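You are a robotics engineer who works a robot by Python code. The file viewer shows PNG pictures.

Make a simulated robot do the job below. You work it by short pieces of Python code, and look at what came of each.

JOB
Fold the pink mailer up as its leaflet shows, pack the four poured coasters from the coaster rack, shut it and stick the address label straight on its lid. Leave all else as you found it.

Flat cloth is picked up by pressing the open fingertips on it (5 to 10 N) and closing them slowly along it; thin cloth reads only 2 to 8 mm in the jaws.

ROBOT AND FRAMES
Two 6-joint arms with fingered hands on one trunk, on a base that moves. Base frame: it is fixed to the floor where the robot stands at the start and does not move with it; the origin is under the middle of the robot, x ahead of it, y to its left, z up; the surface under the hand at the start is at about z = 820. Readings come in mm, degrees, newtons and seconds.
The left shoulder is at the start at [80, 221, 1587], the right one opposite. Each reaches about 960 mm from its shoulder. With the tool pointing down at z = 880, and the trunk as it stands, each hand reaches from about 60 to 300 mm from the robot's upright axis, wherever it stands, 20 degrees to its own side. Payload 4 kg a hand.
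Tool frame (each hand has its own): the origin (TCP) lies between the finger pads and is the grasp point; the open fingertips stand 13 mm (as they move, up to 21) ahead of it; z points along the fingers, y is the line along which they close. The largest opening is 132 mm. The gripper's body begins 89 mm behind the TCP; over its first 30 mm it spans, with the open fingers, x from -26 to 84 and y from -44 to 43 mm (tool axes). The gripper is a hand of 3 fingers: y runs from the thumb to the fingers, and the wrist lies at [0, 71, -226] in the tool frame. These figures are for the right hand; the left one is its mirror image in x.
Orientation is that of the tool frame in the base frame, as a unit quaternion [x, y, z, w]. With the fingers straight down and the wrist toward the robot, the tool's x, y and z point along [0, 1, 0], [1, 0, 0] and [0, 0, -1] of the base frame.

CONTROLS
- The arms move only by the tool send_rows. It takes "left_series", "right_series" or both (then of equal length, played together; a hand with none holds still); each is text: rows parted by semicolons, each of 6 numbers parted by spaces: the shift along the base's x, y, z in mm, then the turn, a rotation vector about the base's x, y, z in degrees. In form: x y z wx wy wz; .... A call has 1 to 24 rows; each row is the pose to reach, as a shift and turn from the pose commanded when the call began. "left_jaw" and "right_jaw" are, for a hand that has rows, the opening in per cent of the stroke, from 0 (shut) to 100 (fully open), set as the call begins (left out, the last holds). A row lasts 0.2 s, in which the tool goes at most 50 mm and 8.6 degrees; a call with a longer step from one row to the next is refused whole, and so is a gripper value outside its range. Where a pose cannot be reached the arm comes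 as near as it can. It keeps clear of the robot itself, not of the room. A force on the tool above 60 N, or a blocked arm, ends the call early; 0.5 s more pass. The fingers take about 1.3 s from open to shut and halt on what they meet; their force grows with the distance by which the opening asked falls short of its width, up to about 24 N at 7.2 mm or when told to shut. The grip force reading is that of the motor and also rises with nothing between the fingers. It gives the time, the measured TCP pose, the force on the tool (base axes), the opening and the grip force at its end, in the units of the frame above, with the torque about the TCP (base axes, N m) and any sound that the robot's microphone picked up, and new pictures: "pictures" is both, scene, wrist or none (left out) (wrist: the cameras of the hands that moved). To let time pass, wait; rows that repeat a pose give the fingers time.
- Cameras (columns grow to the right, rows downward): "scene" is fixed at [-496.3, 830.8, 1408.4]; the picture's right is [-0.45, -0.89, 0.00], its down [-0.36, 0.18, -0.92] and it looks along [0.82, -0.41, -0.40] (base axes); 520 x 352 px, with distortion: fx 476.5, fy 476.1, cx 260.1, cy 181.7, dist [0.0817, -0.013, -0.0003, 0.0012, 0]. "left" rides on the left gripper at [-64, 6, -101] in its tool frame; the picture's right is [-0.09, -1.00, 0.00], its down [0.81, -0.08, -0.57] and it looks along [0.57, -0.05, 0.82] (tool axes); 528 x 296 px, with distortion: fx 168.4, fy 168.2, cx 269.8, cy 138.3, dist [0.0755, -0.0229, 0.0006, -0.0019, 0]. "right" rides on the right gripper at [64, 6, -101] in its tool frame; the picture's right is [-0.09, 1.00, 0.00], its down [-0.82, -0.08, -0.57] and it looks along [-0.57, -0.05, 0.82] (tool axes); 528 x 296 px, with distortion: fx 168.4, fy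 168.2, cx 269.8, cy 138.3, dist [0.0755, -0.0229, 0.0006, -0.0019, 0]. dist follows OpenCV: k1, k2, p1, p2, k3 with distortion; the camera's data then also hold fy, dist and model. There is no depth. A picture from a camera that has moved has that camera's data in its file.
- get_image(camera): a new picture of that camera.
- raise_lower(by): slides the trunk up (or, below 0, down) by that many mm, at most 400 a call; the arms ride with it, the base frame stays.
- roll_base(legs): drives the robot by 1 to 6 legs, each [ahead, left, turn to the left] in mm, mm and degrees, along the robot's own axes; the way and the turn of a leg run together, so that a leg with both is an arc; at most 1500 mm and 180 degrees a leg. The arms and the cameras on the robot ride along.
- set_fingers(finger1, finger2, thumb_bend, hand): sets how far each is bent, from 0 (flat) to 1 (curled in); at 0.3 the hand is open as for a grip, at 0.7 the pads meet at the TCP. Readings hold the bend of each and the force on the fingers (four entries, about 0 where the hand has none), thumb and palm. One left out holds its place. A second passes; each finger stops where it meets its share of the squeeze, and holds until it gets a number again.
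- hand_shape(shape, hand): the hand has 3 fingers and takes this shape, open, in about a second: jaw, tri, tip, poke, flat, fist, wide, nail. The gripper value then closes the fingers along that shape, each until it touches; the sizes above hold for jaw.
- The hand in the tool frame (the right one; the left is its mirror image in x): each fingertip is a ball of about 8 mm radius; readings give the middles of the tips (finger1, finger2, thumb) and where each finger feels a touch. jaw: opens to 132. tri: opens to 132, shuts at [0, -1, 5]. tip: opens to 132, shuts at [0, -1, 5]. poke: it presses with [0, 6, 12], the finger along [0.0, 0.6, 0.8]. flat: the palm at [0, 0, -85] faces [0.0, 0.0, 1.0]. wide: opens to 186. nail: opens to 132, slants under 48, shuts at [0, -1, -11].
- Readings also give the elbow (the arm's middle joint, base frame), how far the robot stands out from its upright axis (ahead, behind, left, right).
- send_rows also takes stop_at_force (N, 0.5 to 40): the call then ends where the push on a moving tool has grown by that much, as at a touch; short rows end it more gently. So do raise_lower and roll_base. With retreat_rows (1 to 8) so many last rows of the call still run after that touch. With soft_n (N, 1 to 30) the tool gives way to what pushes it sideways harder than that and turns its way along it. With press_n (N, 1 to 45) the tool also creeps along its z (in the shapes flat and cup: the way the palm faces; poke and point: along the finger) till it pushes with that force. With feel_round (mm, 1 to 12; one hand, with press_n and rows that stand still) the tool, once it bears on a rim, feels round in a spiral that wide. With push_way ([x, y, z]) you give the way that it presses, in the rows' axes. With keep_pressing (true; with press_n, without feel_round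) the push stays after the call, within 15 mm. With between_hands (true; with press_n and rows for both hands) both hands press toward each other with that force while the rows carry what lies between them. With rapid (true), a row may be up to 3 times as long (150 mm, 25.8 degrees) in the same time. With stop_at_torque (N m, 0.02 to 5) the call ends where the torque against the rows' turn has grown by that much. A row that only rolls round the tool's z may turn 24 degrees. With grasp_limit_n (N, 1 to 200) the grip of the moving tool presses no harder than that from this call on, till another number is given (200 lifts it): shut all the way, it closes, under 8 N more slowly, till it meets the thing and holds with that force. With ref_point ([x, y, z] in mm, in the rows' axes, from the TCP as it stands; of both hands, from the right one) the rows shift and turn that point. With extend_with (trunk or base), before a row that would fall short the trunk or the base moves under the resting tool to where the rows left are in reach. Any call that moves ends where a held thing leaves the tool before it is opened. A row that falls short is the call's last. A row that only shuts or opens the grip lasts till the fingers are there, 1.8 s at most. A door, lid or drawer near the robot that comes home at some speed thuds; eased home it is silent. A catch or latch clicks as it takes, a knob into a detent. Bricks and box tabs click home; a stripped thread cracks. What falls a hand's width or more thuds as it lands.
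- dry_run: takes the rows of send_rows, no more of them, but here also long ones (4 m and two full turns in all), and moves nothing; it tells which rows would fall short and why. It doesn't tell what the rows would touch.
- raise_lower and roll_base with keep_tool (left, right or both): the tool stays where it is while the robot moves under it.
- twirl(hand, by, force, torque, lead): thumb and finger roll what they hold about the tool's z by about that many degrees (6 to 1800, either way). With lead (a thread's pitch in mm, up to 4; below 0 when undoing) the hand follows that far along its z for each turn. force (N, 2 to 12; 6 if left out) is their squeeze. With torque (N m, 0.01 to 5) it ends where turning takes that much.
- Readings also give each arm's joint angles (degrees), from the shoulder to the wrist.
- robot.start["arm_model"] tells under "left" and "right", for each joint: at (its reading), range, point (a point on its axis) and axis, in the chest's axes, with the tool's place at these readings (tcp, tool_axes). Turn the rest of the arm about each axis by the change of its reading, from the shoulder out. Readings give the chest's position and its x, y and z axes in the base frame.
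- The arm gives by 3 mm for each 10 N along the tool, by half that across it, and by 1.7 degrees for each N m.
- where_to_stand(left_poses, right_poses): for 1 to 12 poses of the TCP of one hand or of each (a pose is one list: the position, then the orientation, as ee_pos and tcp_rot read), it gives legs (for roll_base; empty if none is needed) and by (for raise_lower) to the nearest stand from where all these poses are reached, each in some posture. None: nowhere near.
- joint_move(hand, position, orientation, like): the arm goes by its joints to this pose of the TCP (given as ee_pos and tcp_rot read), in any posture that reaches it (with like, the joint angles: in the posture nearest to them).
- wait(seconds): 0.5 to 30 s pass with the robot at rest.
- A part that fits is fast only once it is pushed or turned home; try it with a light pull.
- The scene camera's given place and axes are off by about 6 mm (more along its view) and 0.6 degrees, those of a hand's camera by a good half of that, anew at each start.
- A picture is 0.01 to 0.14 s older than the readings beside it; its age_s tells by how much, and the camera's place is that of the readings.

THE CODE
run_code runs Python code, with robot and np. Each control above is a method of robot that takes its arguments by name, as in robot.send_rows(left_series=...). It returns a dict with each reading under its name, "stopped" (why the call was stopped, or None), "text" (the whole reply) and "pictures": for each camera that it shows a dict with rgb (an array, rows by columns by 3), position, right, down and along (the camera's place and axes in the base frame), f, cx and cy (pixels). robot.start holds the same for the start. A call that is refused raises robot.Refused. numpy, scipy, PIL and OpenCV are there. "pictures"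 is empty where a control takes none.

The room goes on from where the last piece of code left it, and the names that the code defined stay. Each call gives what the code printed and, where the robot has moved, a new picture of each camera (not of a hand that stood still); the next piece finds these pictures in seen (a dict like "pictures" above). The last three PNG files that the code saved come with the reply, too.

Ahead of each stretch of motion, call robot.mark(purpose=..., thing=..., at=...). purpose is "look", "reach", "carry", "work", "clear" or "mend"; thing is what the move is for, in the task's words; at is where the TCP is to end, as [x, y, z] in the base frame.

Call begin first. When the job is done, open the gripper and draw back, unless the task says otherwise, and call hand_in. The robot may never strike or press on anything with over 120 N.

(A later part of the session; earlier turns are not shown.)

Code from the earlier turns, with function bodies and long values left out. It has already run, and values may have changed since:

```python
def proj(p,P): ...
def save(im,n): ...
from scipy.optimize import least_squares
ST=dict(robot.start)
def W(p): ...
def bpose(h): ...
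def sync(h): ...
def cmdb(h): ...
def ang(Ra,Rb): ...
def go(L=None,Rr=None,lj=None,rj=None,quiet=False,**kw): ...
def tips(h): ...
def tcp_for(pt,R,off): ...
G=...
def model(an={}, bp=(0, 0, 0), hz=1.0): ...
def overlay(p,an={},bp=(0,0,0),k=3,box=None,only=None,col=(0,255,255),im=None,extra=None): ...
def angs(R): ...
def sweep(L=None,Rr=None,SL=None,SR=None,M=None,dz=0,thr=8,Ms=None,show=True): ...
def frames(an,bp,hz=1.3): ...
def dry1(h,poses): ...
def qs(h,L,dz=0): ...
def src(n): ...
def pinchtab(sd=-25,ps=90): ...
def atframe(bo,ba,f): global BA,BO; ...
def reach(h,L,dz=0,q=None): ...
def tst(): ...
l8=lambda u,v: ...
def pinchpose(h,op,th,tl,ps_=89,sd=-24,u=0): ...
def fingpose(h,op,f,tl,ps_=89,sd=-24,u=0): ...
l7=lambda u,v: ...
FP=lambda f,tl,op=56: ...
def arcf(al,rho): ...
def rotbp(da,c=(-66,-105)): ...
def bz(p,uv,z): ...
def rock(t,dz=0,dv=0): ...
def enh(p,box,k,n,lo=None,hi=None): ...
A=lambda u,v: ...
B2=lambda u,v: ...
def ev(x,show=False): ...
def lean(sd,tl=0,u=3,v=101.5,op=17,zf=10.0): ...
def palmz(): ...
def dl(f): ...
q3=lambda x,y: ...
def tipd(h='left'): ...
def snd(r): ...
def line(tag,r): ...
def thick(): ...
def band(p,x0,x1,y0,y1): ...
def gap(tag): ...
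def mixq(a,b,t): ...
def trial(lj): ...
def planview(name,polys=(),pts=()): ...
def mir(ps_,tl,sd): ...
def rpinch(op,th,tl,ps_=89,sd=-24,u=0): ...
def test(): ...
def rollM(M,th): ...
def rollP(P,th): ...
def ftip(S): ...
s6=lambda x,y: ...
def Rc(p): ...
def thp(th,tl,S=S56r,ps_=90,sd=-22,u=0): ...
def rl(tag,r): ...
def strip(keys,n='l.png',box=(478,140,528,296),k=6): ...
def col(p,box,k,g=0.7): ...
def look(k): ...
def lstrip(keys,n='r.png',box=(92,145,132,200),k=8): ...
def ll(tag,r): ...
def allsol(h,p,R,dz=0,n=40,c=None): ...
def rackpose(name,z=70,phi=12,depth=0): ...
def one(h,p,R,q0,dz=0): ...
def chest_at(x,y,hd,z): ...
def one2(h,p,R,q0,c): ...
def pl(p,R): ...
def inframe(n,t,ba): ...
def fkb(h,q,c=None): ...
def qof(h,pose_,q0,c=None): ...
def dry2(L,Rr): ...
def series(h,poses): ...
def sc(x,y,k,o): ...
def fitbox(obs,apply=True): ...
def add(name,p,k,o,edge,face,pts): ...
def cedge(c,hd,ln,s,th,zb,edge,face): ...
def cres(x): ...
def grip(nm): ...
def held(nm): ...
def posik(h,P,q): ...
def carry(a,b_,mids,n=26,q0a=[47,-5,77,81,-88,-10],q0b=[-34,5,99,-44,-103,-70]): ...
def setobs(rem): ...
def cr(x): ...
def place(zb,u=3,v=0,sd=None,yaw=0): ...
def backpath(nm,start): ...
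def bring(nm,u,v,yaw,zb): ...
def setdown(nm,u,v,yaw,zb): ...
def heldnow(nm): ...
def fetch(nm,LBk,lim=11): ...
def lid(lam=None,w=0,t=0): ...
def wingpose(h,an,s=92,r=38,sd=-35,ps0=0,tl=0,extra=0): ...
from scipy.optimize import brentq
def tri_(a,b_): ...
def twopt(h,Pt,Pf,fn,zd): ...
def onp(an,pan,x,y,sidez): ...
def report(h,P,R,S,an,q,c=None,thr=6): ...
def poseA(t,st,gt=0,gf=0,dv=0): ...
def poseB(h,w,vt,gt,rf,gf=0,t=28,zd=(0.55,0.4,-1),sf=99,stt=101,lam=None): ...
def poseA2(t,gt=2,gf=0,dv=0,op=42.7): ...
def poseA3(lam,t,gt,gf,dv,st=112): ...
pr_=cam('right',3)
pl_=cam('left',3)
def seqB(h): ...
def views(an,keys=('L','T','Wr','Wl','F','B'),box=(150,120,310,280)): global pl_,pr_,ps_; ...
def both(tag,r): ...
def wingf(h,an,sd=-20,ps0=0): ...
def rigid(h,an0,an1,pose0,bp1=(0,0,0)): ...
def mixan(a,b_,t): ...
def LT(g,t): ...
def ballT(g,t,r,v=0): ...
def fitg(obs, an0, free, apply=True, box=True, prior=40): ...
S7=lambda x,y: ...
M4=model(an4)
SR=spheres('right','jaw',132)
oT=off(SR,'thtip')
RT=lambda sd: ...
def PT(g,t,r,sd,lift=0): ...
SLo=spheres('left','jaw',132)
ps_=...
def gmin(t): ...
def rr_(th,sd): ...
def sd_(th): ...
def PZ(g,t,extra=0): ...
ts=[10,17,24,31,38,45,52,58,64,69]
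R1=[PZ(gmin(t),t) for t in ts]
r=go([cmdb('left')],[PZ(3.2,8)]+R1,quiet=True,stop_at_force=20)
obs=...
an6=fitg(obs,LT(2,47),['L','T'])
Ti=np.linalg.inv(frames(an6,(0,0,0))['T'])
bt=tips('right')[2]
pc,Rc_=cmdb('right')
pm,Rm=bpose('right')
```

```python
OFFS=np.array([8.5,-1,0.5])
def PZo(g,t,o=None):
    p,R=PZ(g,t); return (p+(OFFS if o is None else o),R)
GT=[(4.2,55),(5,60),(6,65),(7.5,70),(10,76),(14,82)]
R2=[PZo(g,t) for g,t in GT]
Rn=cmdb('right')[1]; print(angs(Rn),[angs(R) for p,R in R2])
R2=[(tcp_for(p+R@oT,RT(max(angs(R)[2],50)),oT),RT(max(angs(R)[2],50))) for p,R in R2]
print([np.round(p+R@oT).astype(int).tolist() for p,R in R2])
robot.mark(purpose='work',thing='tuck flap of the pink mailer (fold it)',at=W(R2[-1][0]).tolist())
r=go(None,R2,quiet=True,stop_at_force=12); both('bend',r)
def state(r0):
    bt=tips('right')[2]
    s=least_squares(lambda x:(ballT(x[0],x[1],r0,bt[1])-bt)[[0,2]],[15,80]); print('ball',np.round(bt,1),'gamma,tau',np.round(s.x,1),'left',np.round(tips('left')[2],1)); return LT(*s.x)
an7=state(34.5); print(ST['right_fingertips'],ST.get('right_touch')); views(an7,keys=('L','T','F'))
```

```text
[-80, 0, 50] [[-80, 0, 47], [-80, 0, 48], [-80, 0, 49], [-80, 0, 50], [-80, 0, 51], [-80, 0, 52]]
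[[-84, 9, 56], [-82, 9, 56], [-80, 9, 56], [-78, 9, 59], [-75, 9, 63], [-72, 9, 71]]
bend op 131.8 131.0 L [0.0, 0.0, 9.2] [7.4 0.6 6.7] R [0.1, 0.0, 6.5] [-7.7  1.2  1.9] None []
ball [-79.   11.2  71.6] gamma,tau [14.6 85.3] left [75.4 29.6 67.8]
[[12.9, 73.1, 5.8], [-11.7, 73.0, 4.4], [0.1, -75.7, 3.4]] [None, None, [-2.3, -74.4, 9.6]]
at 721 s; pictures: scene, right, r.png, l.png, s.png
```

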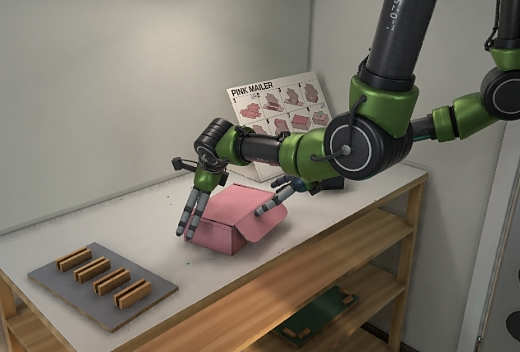

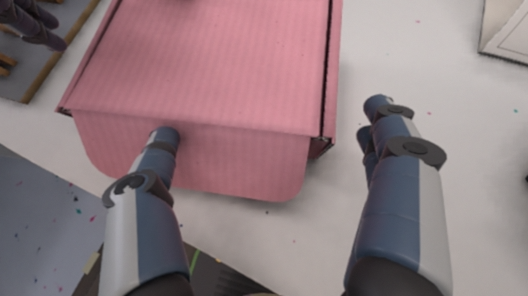

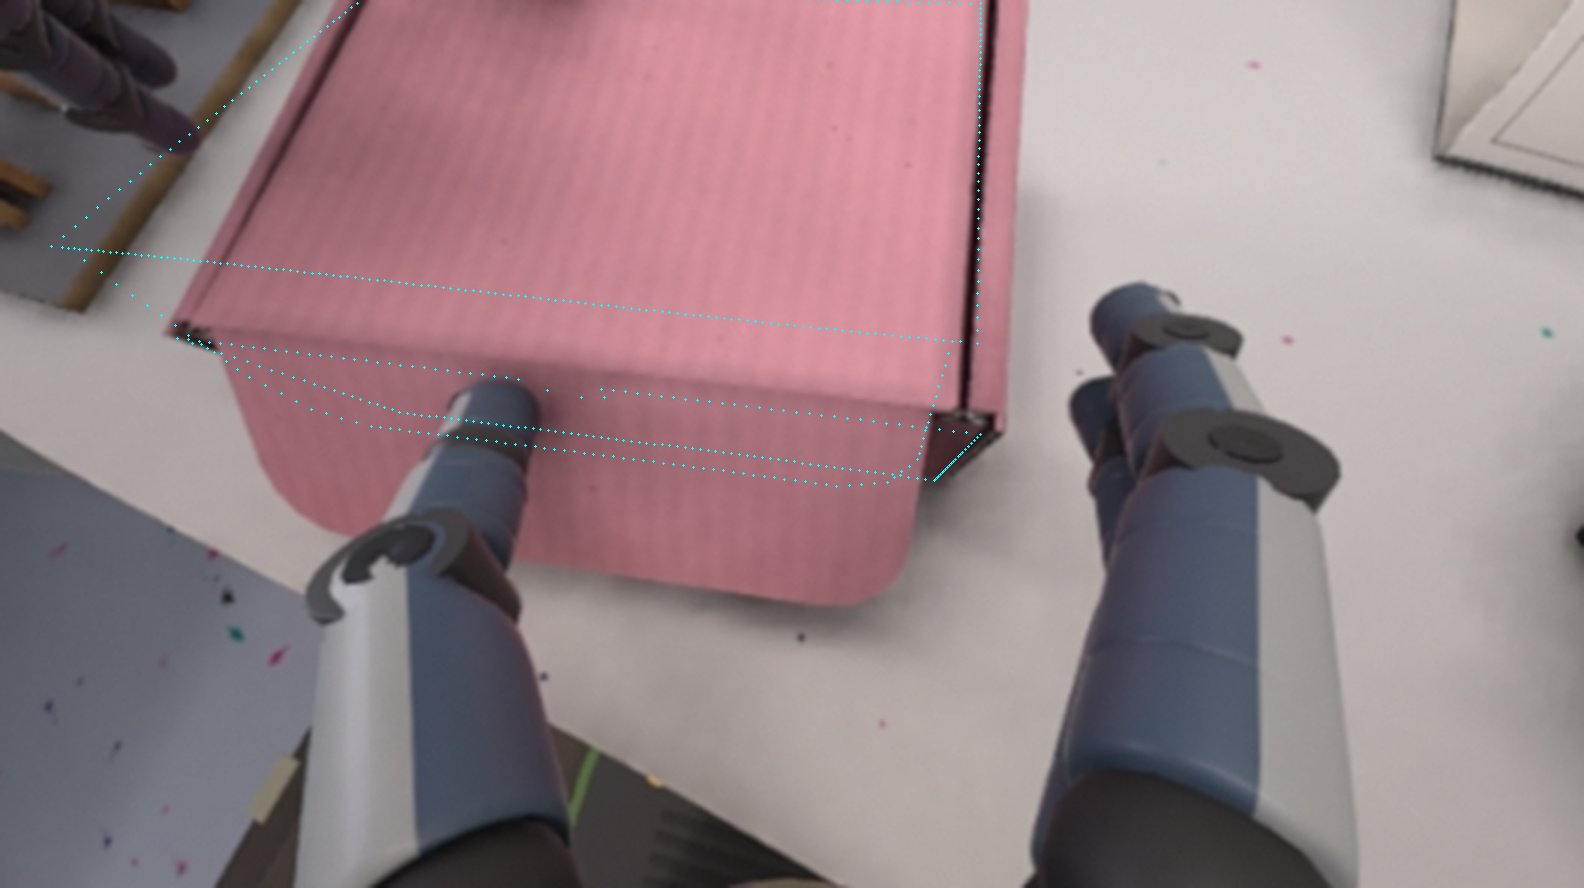

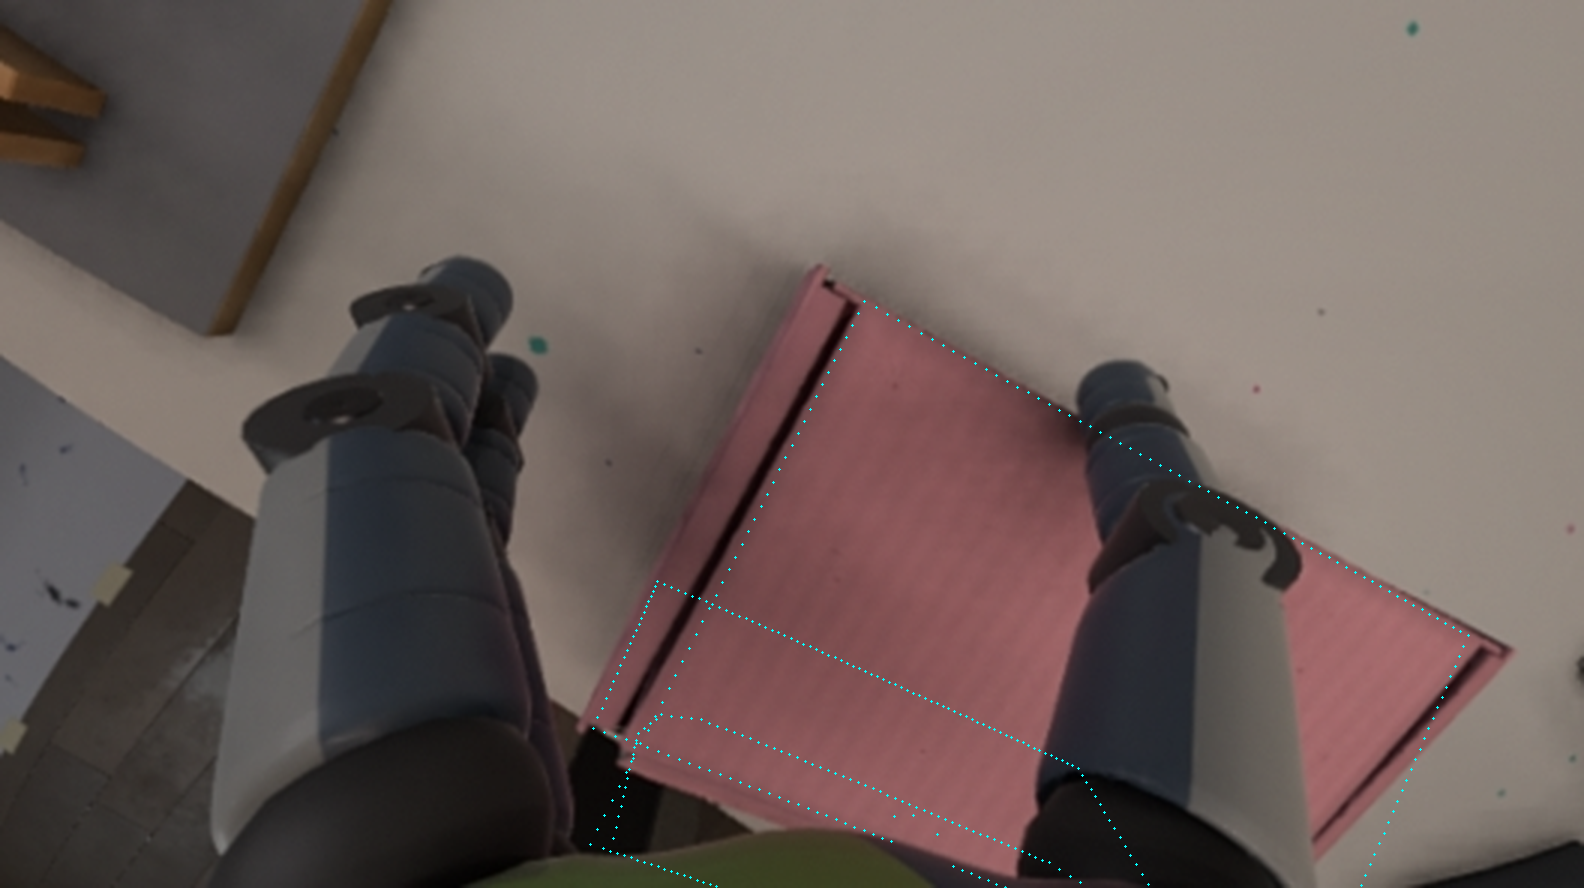

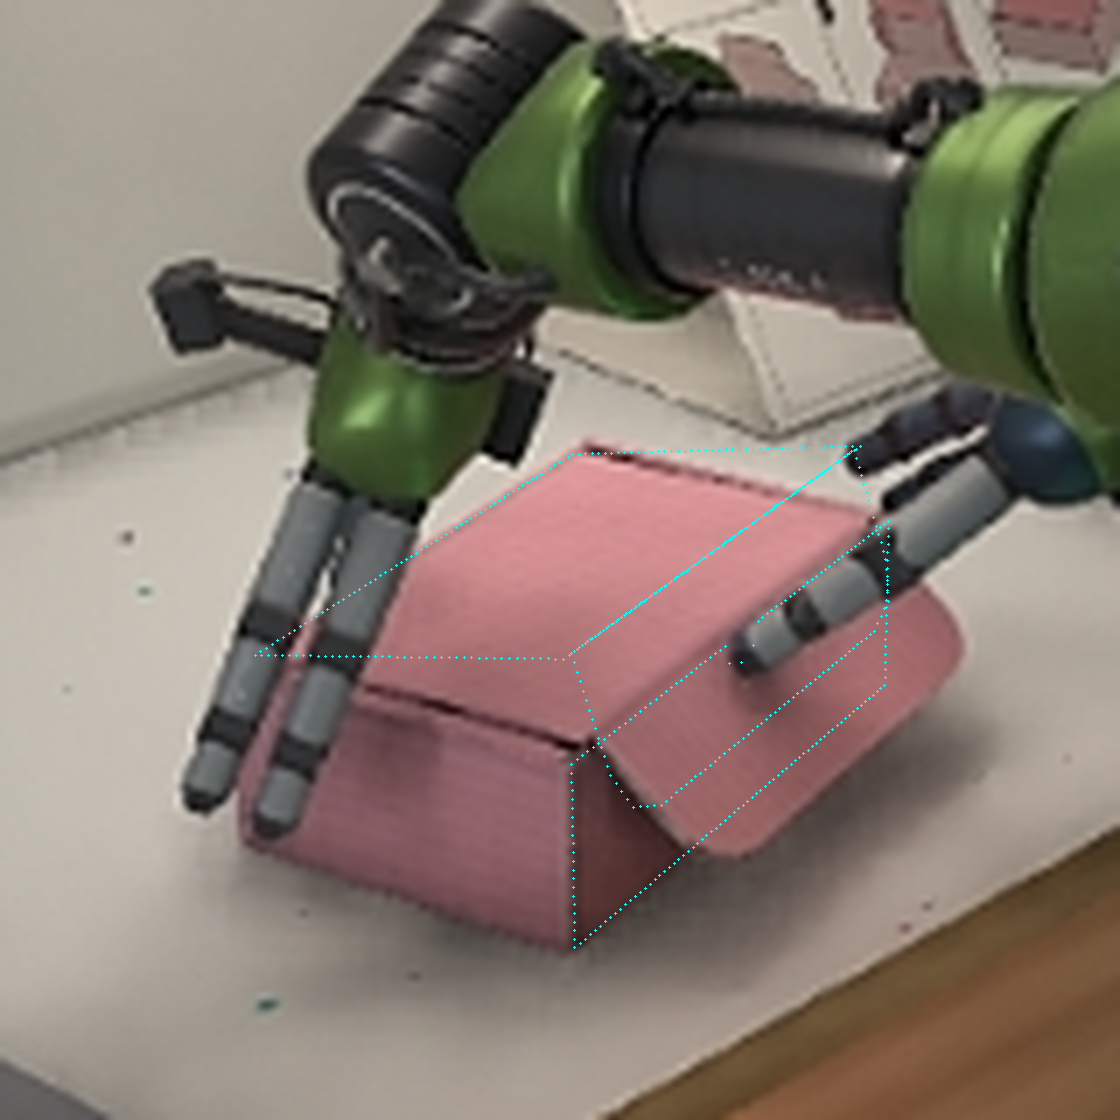

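```python
CC=np.array([-65.,0,72.])
def bC(th,r,C=CC):
    t=np.radians(th); return C+r*np.array([-np.cos(t),0,-np.sin(t)])+9*np.array([-np.sin(t),0,np.cos(t)])+[0,9,0]
spec=[(41,19,3,-1),(40,28,1,-1),(40,37,1,-1),(43,45,1,-1.5),(49,45,3,-1.5),(56,44.5,5,-1.5),(62,44,6,-1.5),(68,43.5,7,-1),(73,43,7,-1),(77,43,7.5,-1)]
sds=np.linspace(52,57,len(spec))
R3=[(tcp_for(bC(th,r_)+[ou,0,oz],RT(sd),oT),RT(sd)) for (th,r_,ou,oz),sd in zip(spec,sds)]
print([np.round(p+R@oT).astype(int).tolist() for p,R in R3]); sweep([cmdb('left')],R3,SLo,SR,{'Sr':M4['Sr']},thr=12); print(dry1('right',R3))
robot.mark(purpose='mend',thing='tuck flap of the pink mailer (thumb slipped to the crease)',at=W(R3[3][0]).tolist())
r=go(None,R3[:4],quiet=True); both('slide',r); print(np.round(tips('right')[2],1))
robot.mark(purpose='work',thing='tuck flap of the pink mailer (fold it)',at=W(R3[-1][0]).tolist())
r=go(None,R3[4:],quiet=True,stop_at_force=14); both('bend',r)
print(np.round(tips('right')[2],1),np.round(tips('left')[2],1),ST['right_fingertips'],ST.get('right_touch')); an7=LT(3,79); views(an7,keys=('L','T','F'))
```

```text
[[-82, 9, 65], [-91, 9, 60], [-98, 9, 54], [-103, 9, 46], [-98, 9, 42], [-92, 9, 39], [-88, 9, 36], [-83, 9, 34], [-79, 9, 33], [-76, 9, 31]]
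10 rows {'r f12-Sr': (10.7, 9)}
  end q {'left': [-8, 3, 79, 32, -46, 103], 'right': [-17, -11, 71, 88, -38, 4]}
['every row is in reach']
slide op 131.9 131.7 L [0.1, 0.0, 7.7] [5.1 1.  7.4] R [0.1, 0.0, 5.3] [-0.7 -0.2  5.9] None []
[-102.7    8.4   48.8]
bend op 131.9 131.7 L [0.0, 0.0, 2.5] [ 2.6 -0.8  2.2] R [0.0, 0.0, 5.5] [-3.  -1.9  4. ] stopped in row 4 (right hand): the force on the tool changed by as much as was asked; the commanded pose now lies on the row's line, as far along as the tool got []
[-99.7  10.7  47.9] [74.4 31.2 66.5] [[12.9, 73.1, 5.8], [-11.7, 73.0, 4.4], [0.0, -75.5, 3.5]] [None, None, [-1.0, -73.4, 10.9]]
at 724 s; pictures: scene, right, r.png, l.png, s.png
```

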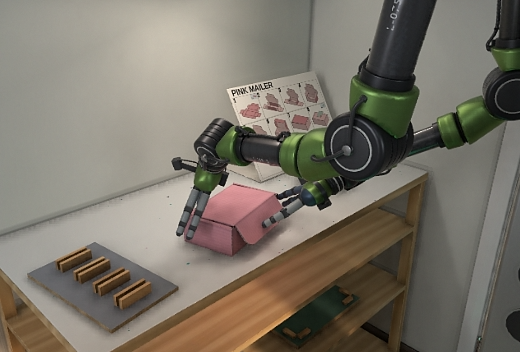

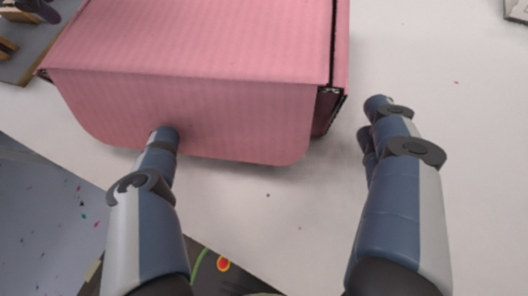

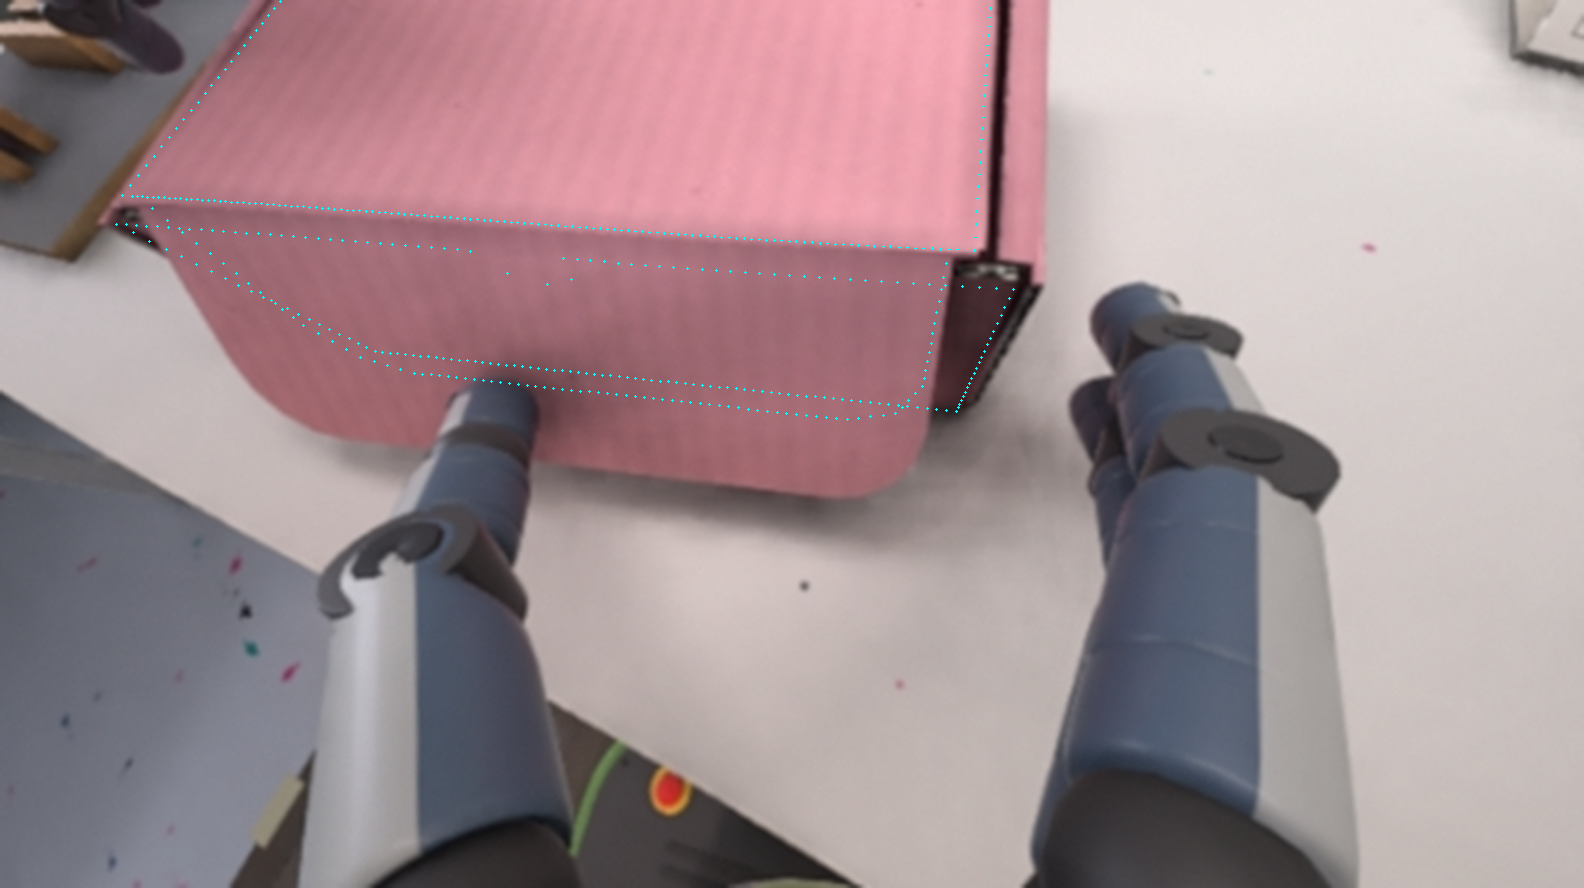

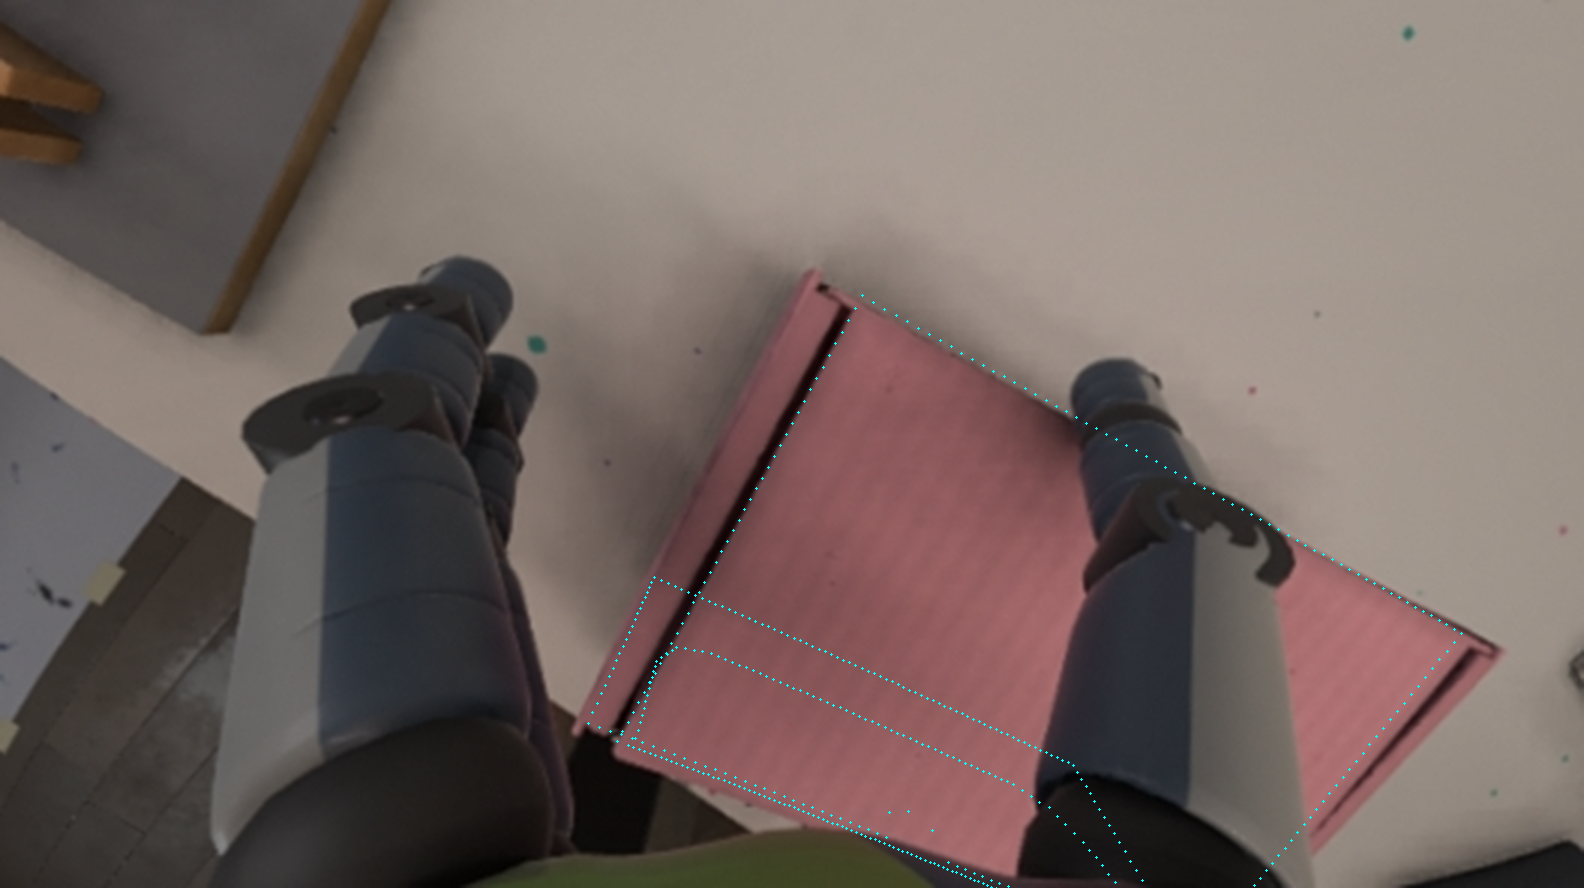

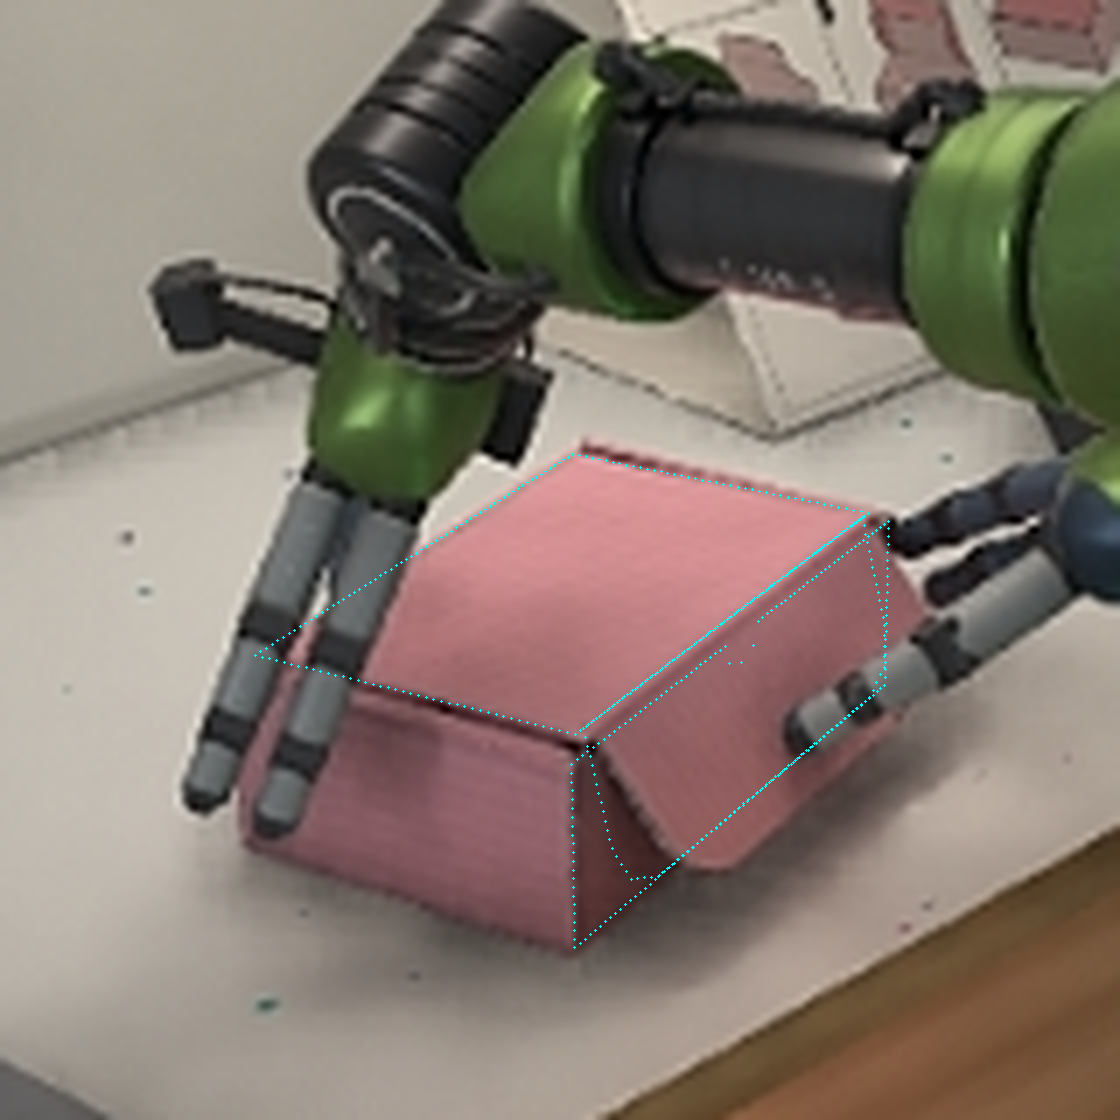

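```python
sync('right')
pts=[(-104,55,55),(-108,66,55),(-112,82,55),(-115,97,56),(-118,109,57),(-123,116,58),(-130,119,59),(-137,121,60)]
R4=[(tcp_for([u,12,z],RT(sd),oT),RT(sd)) for u,z,sd in pts]
print(qs('right',R4)[-1],dry1('right',R4))
robot.mark(purpose='mend',thing='tuck flap of the pink mailer (ease off, to push on its free edge)',at=W(R4[-1][0]).tolist())
r=go(None,R4,quiet=True); both('off',r)
print(np.round(tips('right')[2],1),np.round(tips('left')[2],1)); an8=LT(25,30); views(an8,keys=('L','T','F'))
```

```text
[-23, -27, 97, 78, -33, 19] ['every row is in reach']
off op 130.2 131.0 L [0.0, 0.1, 1.1] [ 1.1 -0.5  0.2] R [0.0, 0.1, 0.1] [ 0.1 -0.2  0.3] None []
[-138.2   12.7  118.6] [74.8 29.6 68.1]
at 727 s; pictures: scene, right, r.png, l.png, s.png
```

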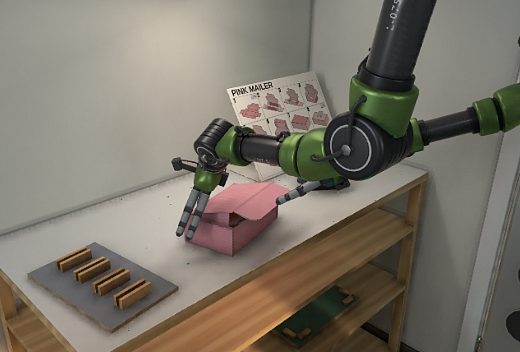

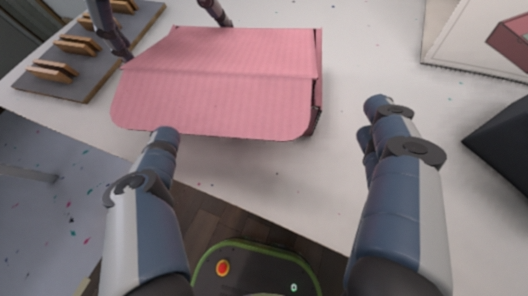

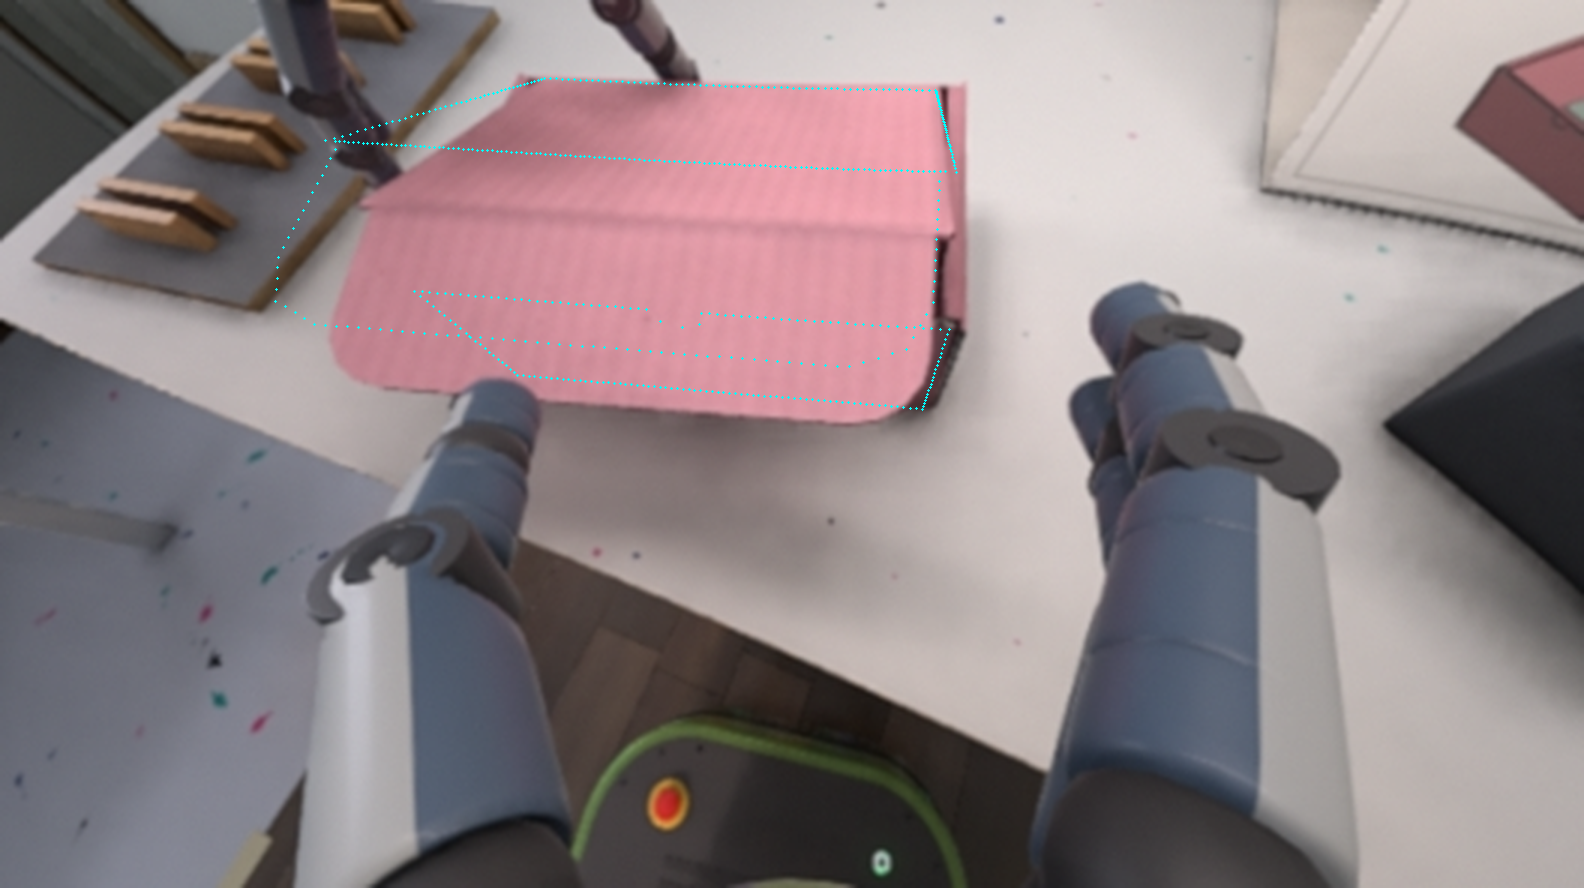

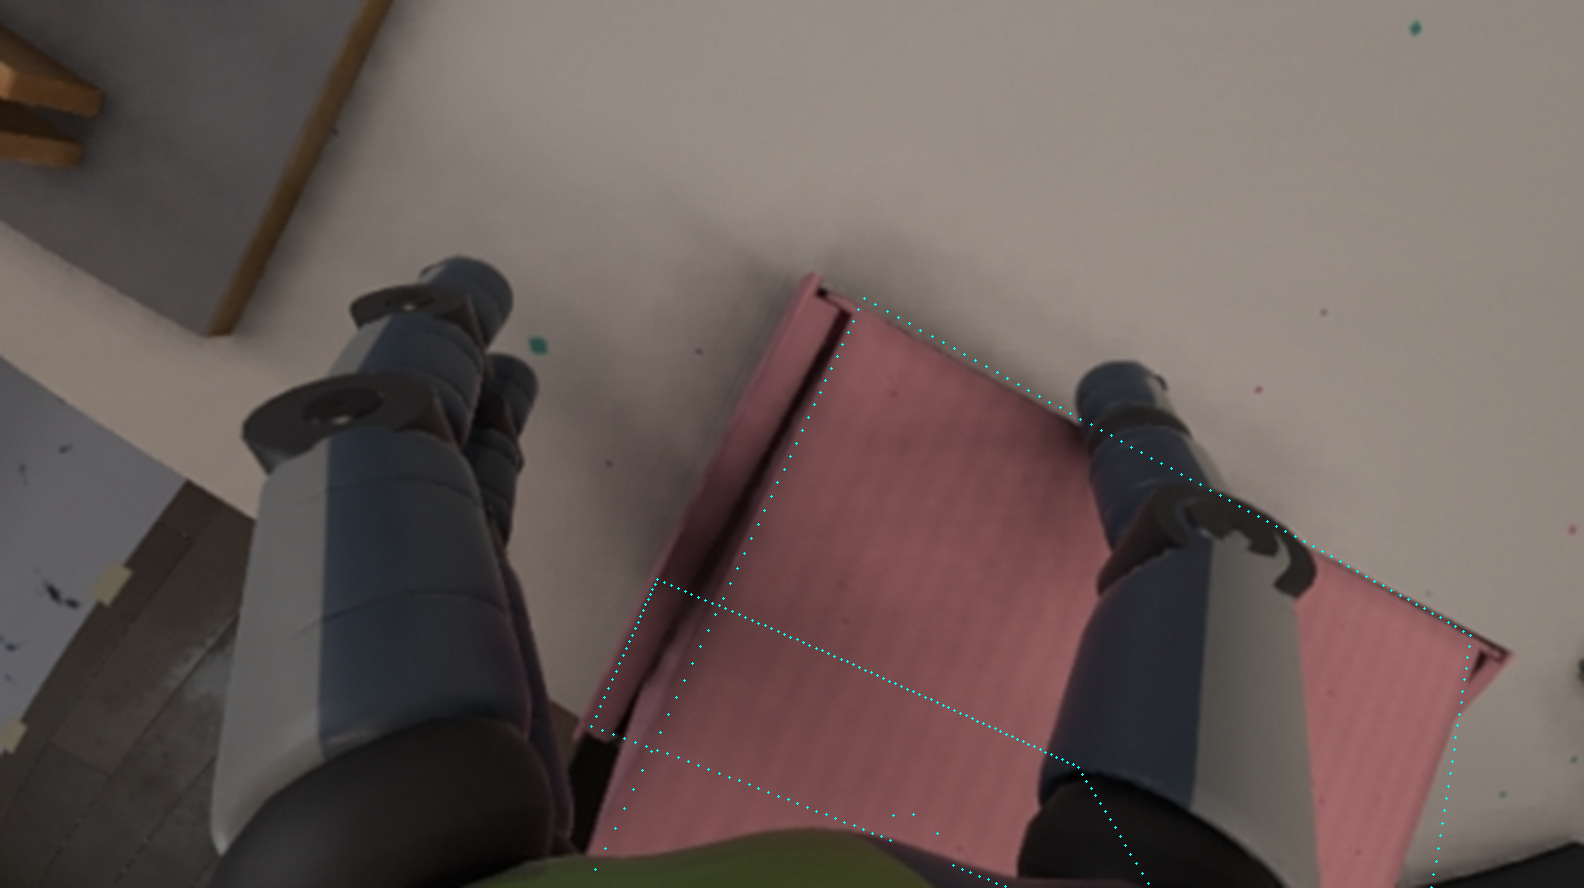

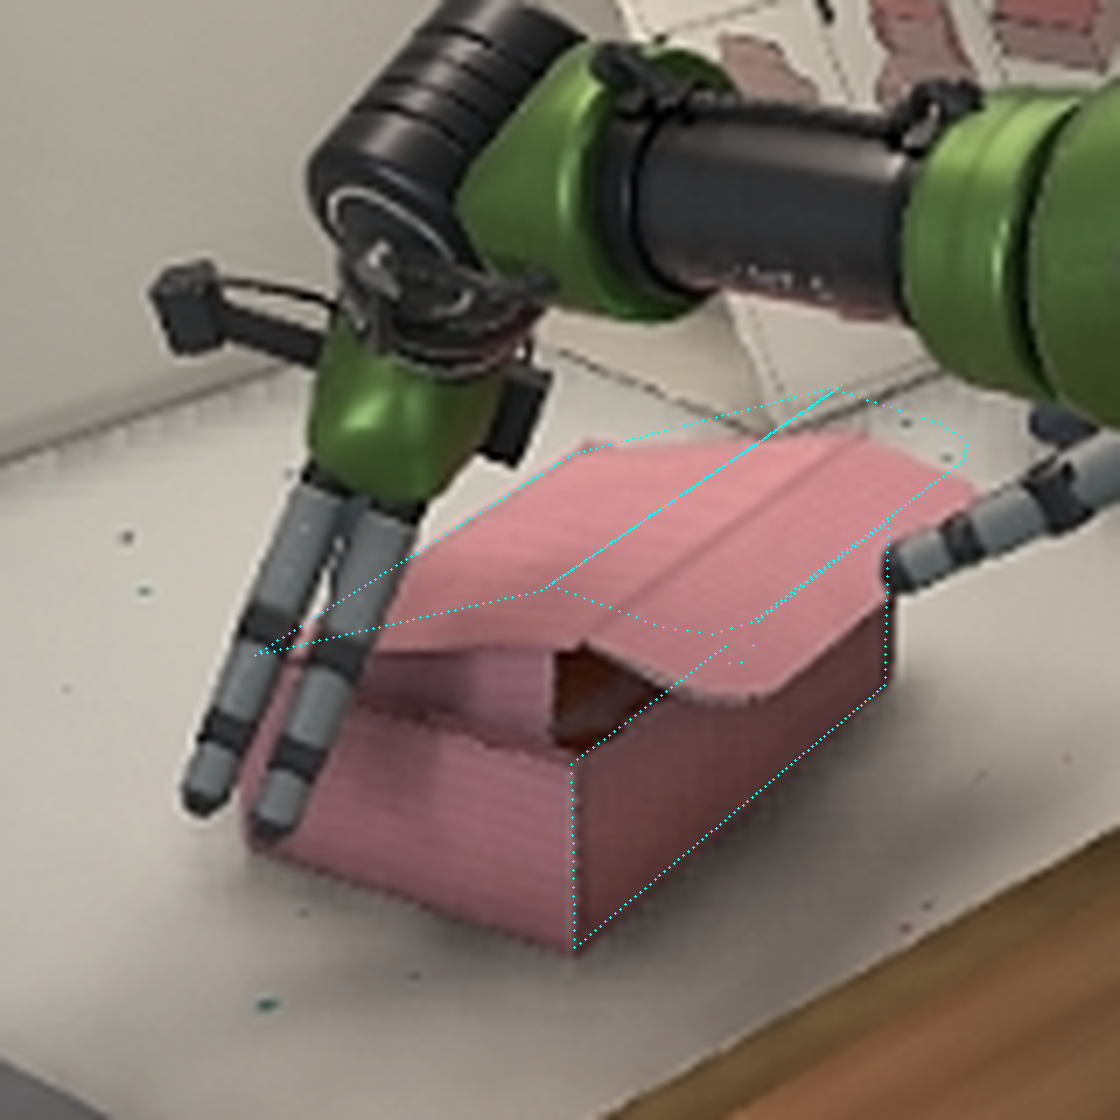

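```python
obs=[(pr_,q3(965,330),None,(-68,-109.5,69.5)),(pr_,q3(967,83),None,(68,-109.5,70)),(pr_,q3(519,75),None,(68,109.5,70)),
 (pr_,q3(400,387),'T',(325.8,-72,0),(325.8,72,0)),(pr_,q3(600,405),'T',(325.8,-72,0),(325.8,72,0)),(pr_,q3(820,421),'T',(325.8,-72,0),(325.8,72,0)),
 (pr_,q3(955,234),'L',(263.2,-97.5,0)),(pr_,q3(362,206),'L',(263.2,97.5,0)),(pr_,q3(333,320),'T',(270,92.1,0),(305,92.1,0)),
 (pl_,q3(816,270),None,(68,109.5,70)),(pl_,q3(1513,655),None,(68,-109.5,70)),(pl_,q3(574,736),None,(-68,109.5,69.5)),
 (ps_,S7(572,958),None,(-68,109.5,0)),(ps_,S7(244,846),None,(68,109.5,0)),(ps_,S7(830,648),'T',(325.8,-72,1),(325.8,72,1)),(ps_,S7(720,533),'L',(263.2,-90,0),(263.2,90,0)),(ps_,S7(650,680),'T',(270,92.1,1),(305,92.1,1))]
an8=fitg(obs,LT(17,22),['L','T'])
print('tip',np.round(onp(an8,'T',G['tk'],10,0),1),'crease',np.round(onp(an8,'T',G['lid'],10,0),1))
def edge_uz(o,x0):
    def res(x):
        r=[]
        for p,uv in o:
            c=proj(p,np.array([W([x[0],v,x[1]]) for v in np.linspace(-100,100,80)])); i=min(np.linalg.norm(c-uv,axis=1).argmin(),78); d=c[i+1]-c[i]; d/=np.linalg.norm(d); e=uv-c[i]; r.append(d[0]*e[1]-d[1]*e[0])
        return r
    s=least_squares(res,x0); return np.round(s.x,1),np.round(s.fun,2)
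print(edge_uz([(pr_,q3(400,387)),(pr_,q3(600,405)),(pr_,q3(820,421)),(ps_,S7(830,648)),(ps_,S7(790,681))],[-120,100]))
print(np.round(tips('right')[2],1),np.round(tips('left')[2],1),ST['left_fingertips'])
Mx=model(an8); ex={k:Mx[k] for k in('L','T','F')}
save(overlay(pr_,extra=ex,k=6,box=(90,10,340,160)),'r.png'); save(overlay(ps_,extra=ex,k=10,box=(190,170,310,265)),'s.png')
```

```text
bp [-0.9 -1.   0.5] {'L': 73.7, 'T': 24.6} err [1.0, 0.5, 0.7, 0.6, 0.2, 0.2, 1.1, 0.8, 0.1, 0.7, 0.6, 1.3, 0.9, 0.1, 0.6, 0.2, 1.1]
tip [-119.6   10.    95.8] crease [-57.7  10.  104.8]
(array([-116.9,   90.8]), array([ 0.41, -0.41,  0.  ,  0.  , -0.  ]))
[-137.2   14.9  118.6] [76.  29.9 68.1] [[-12.3, 73.7, 5.6], [12.3, 73.9, 5.6], [-0.2, -75.3, 2.4]]
at 727 s; pictures: r.png, s.png
```

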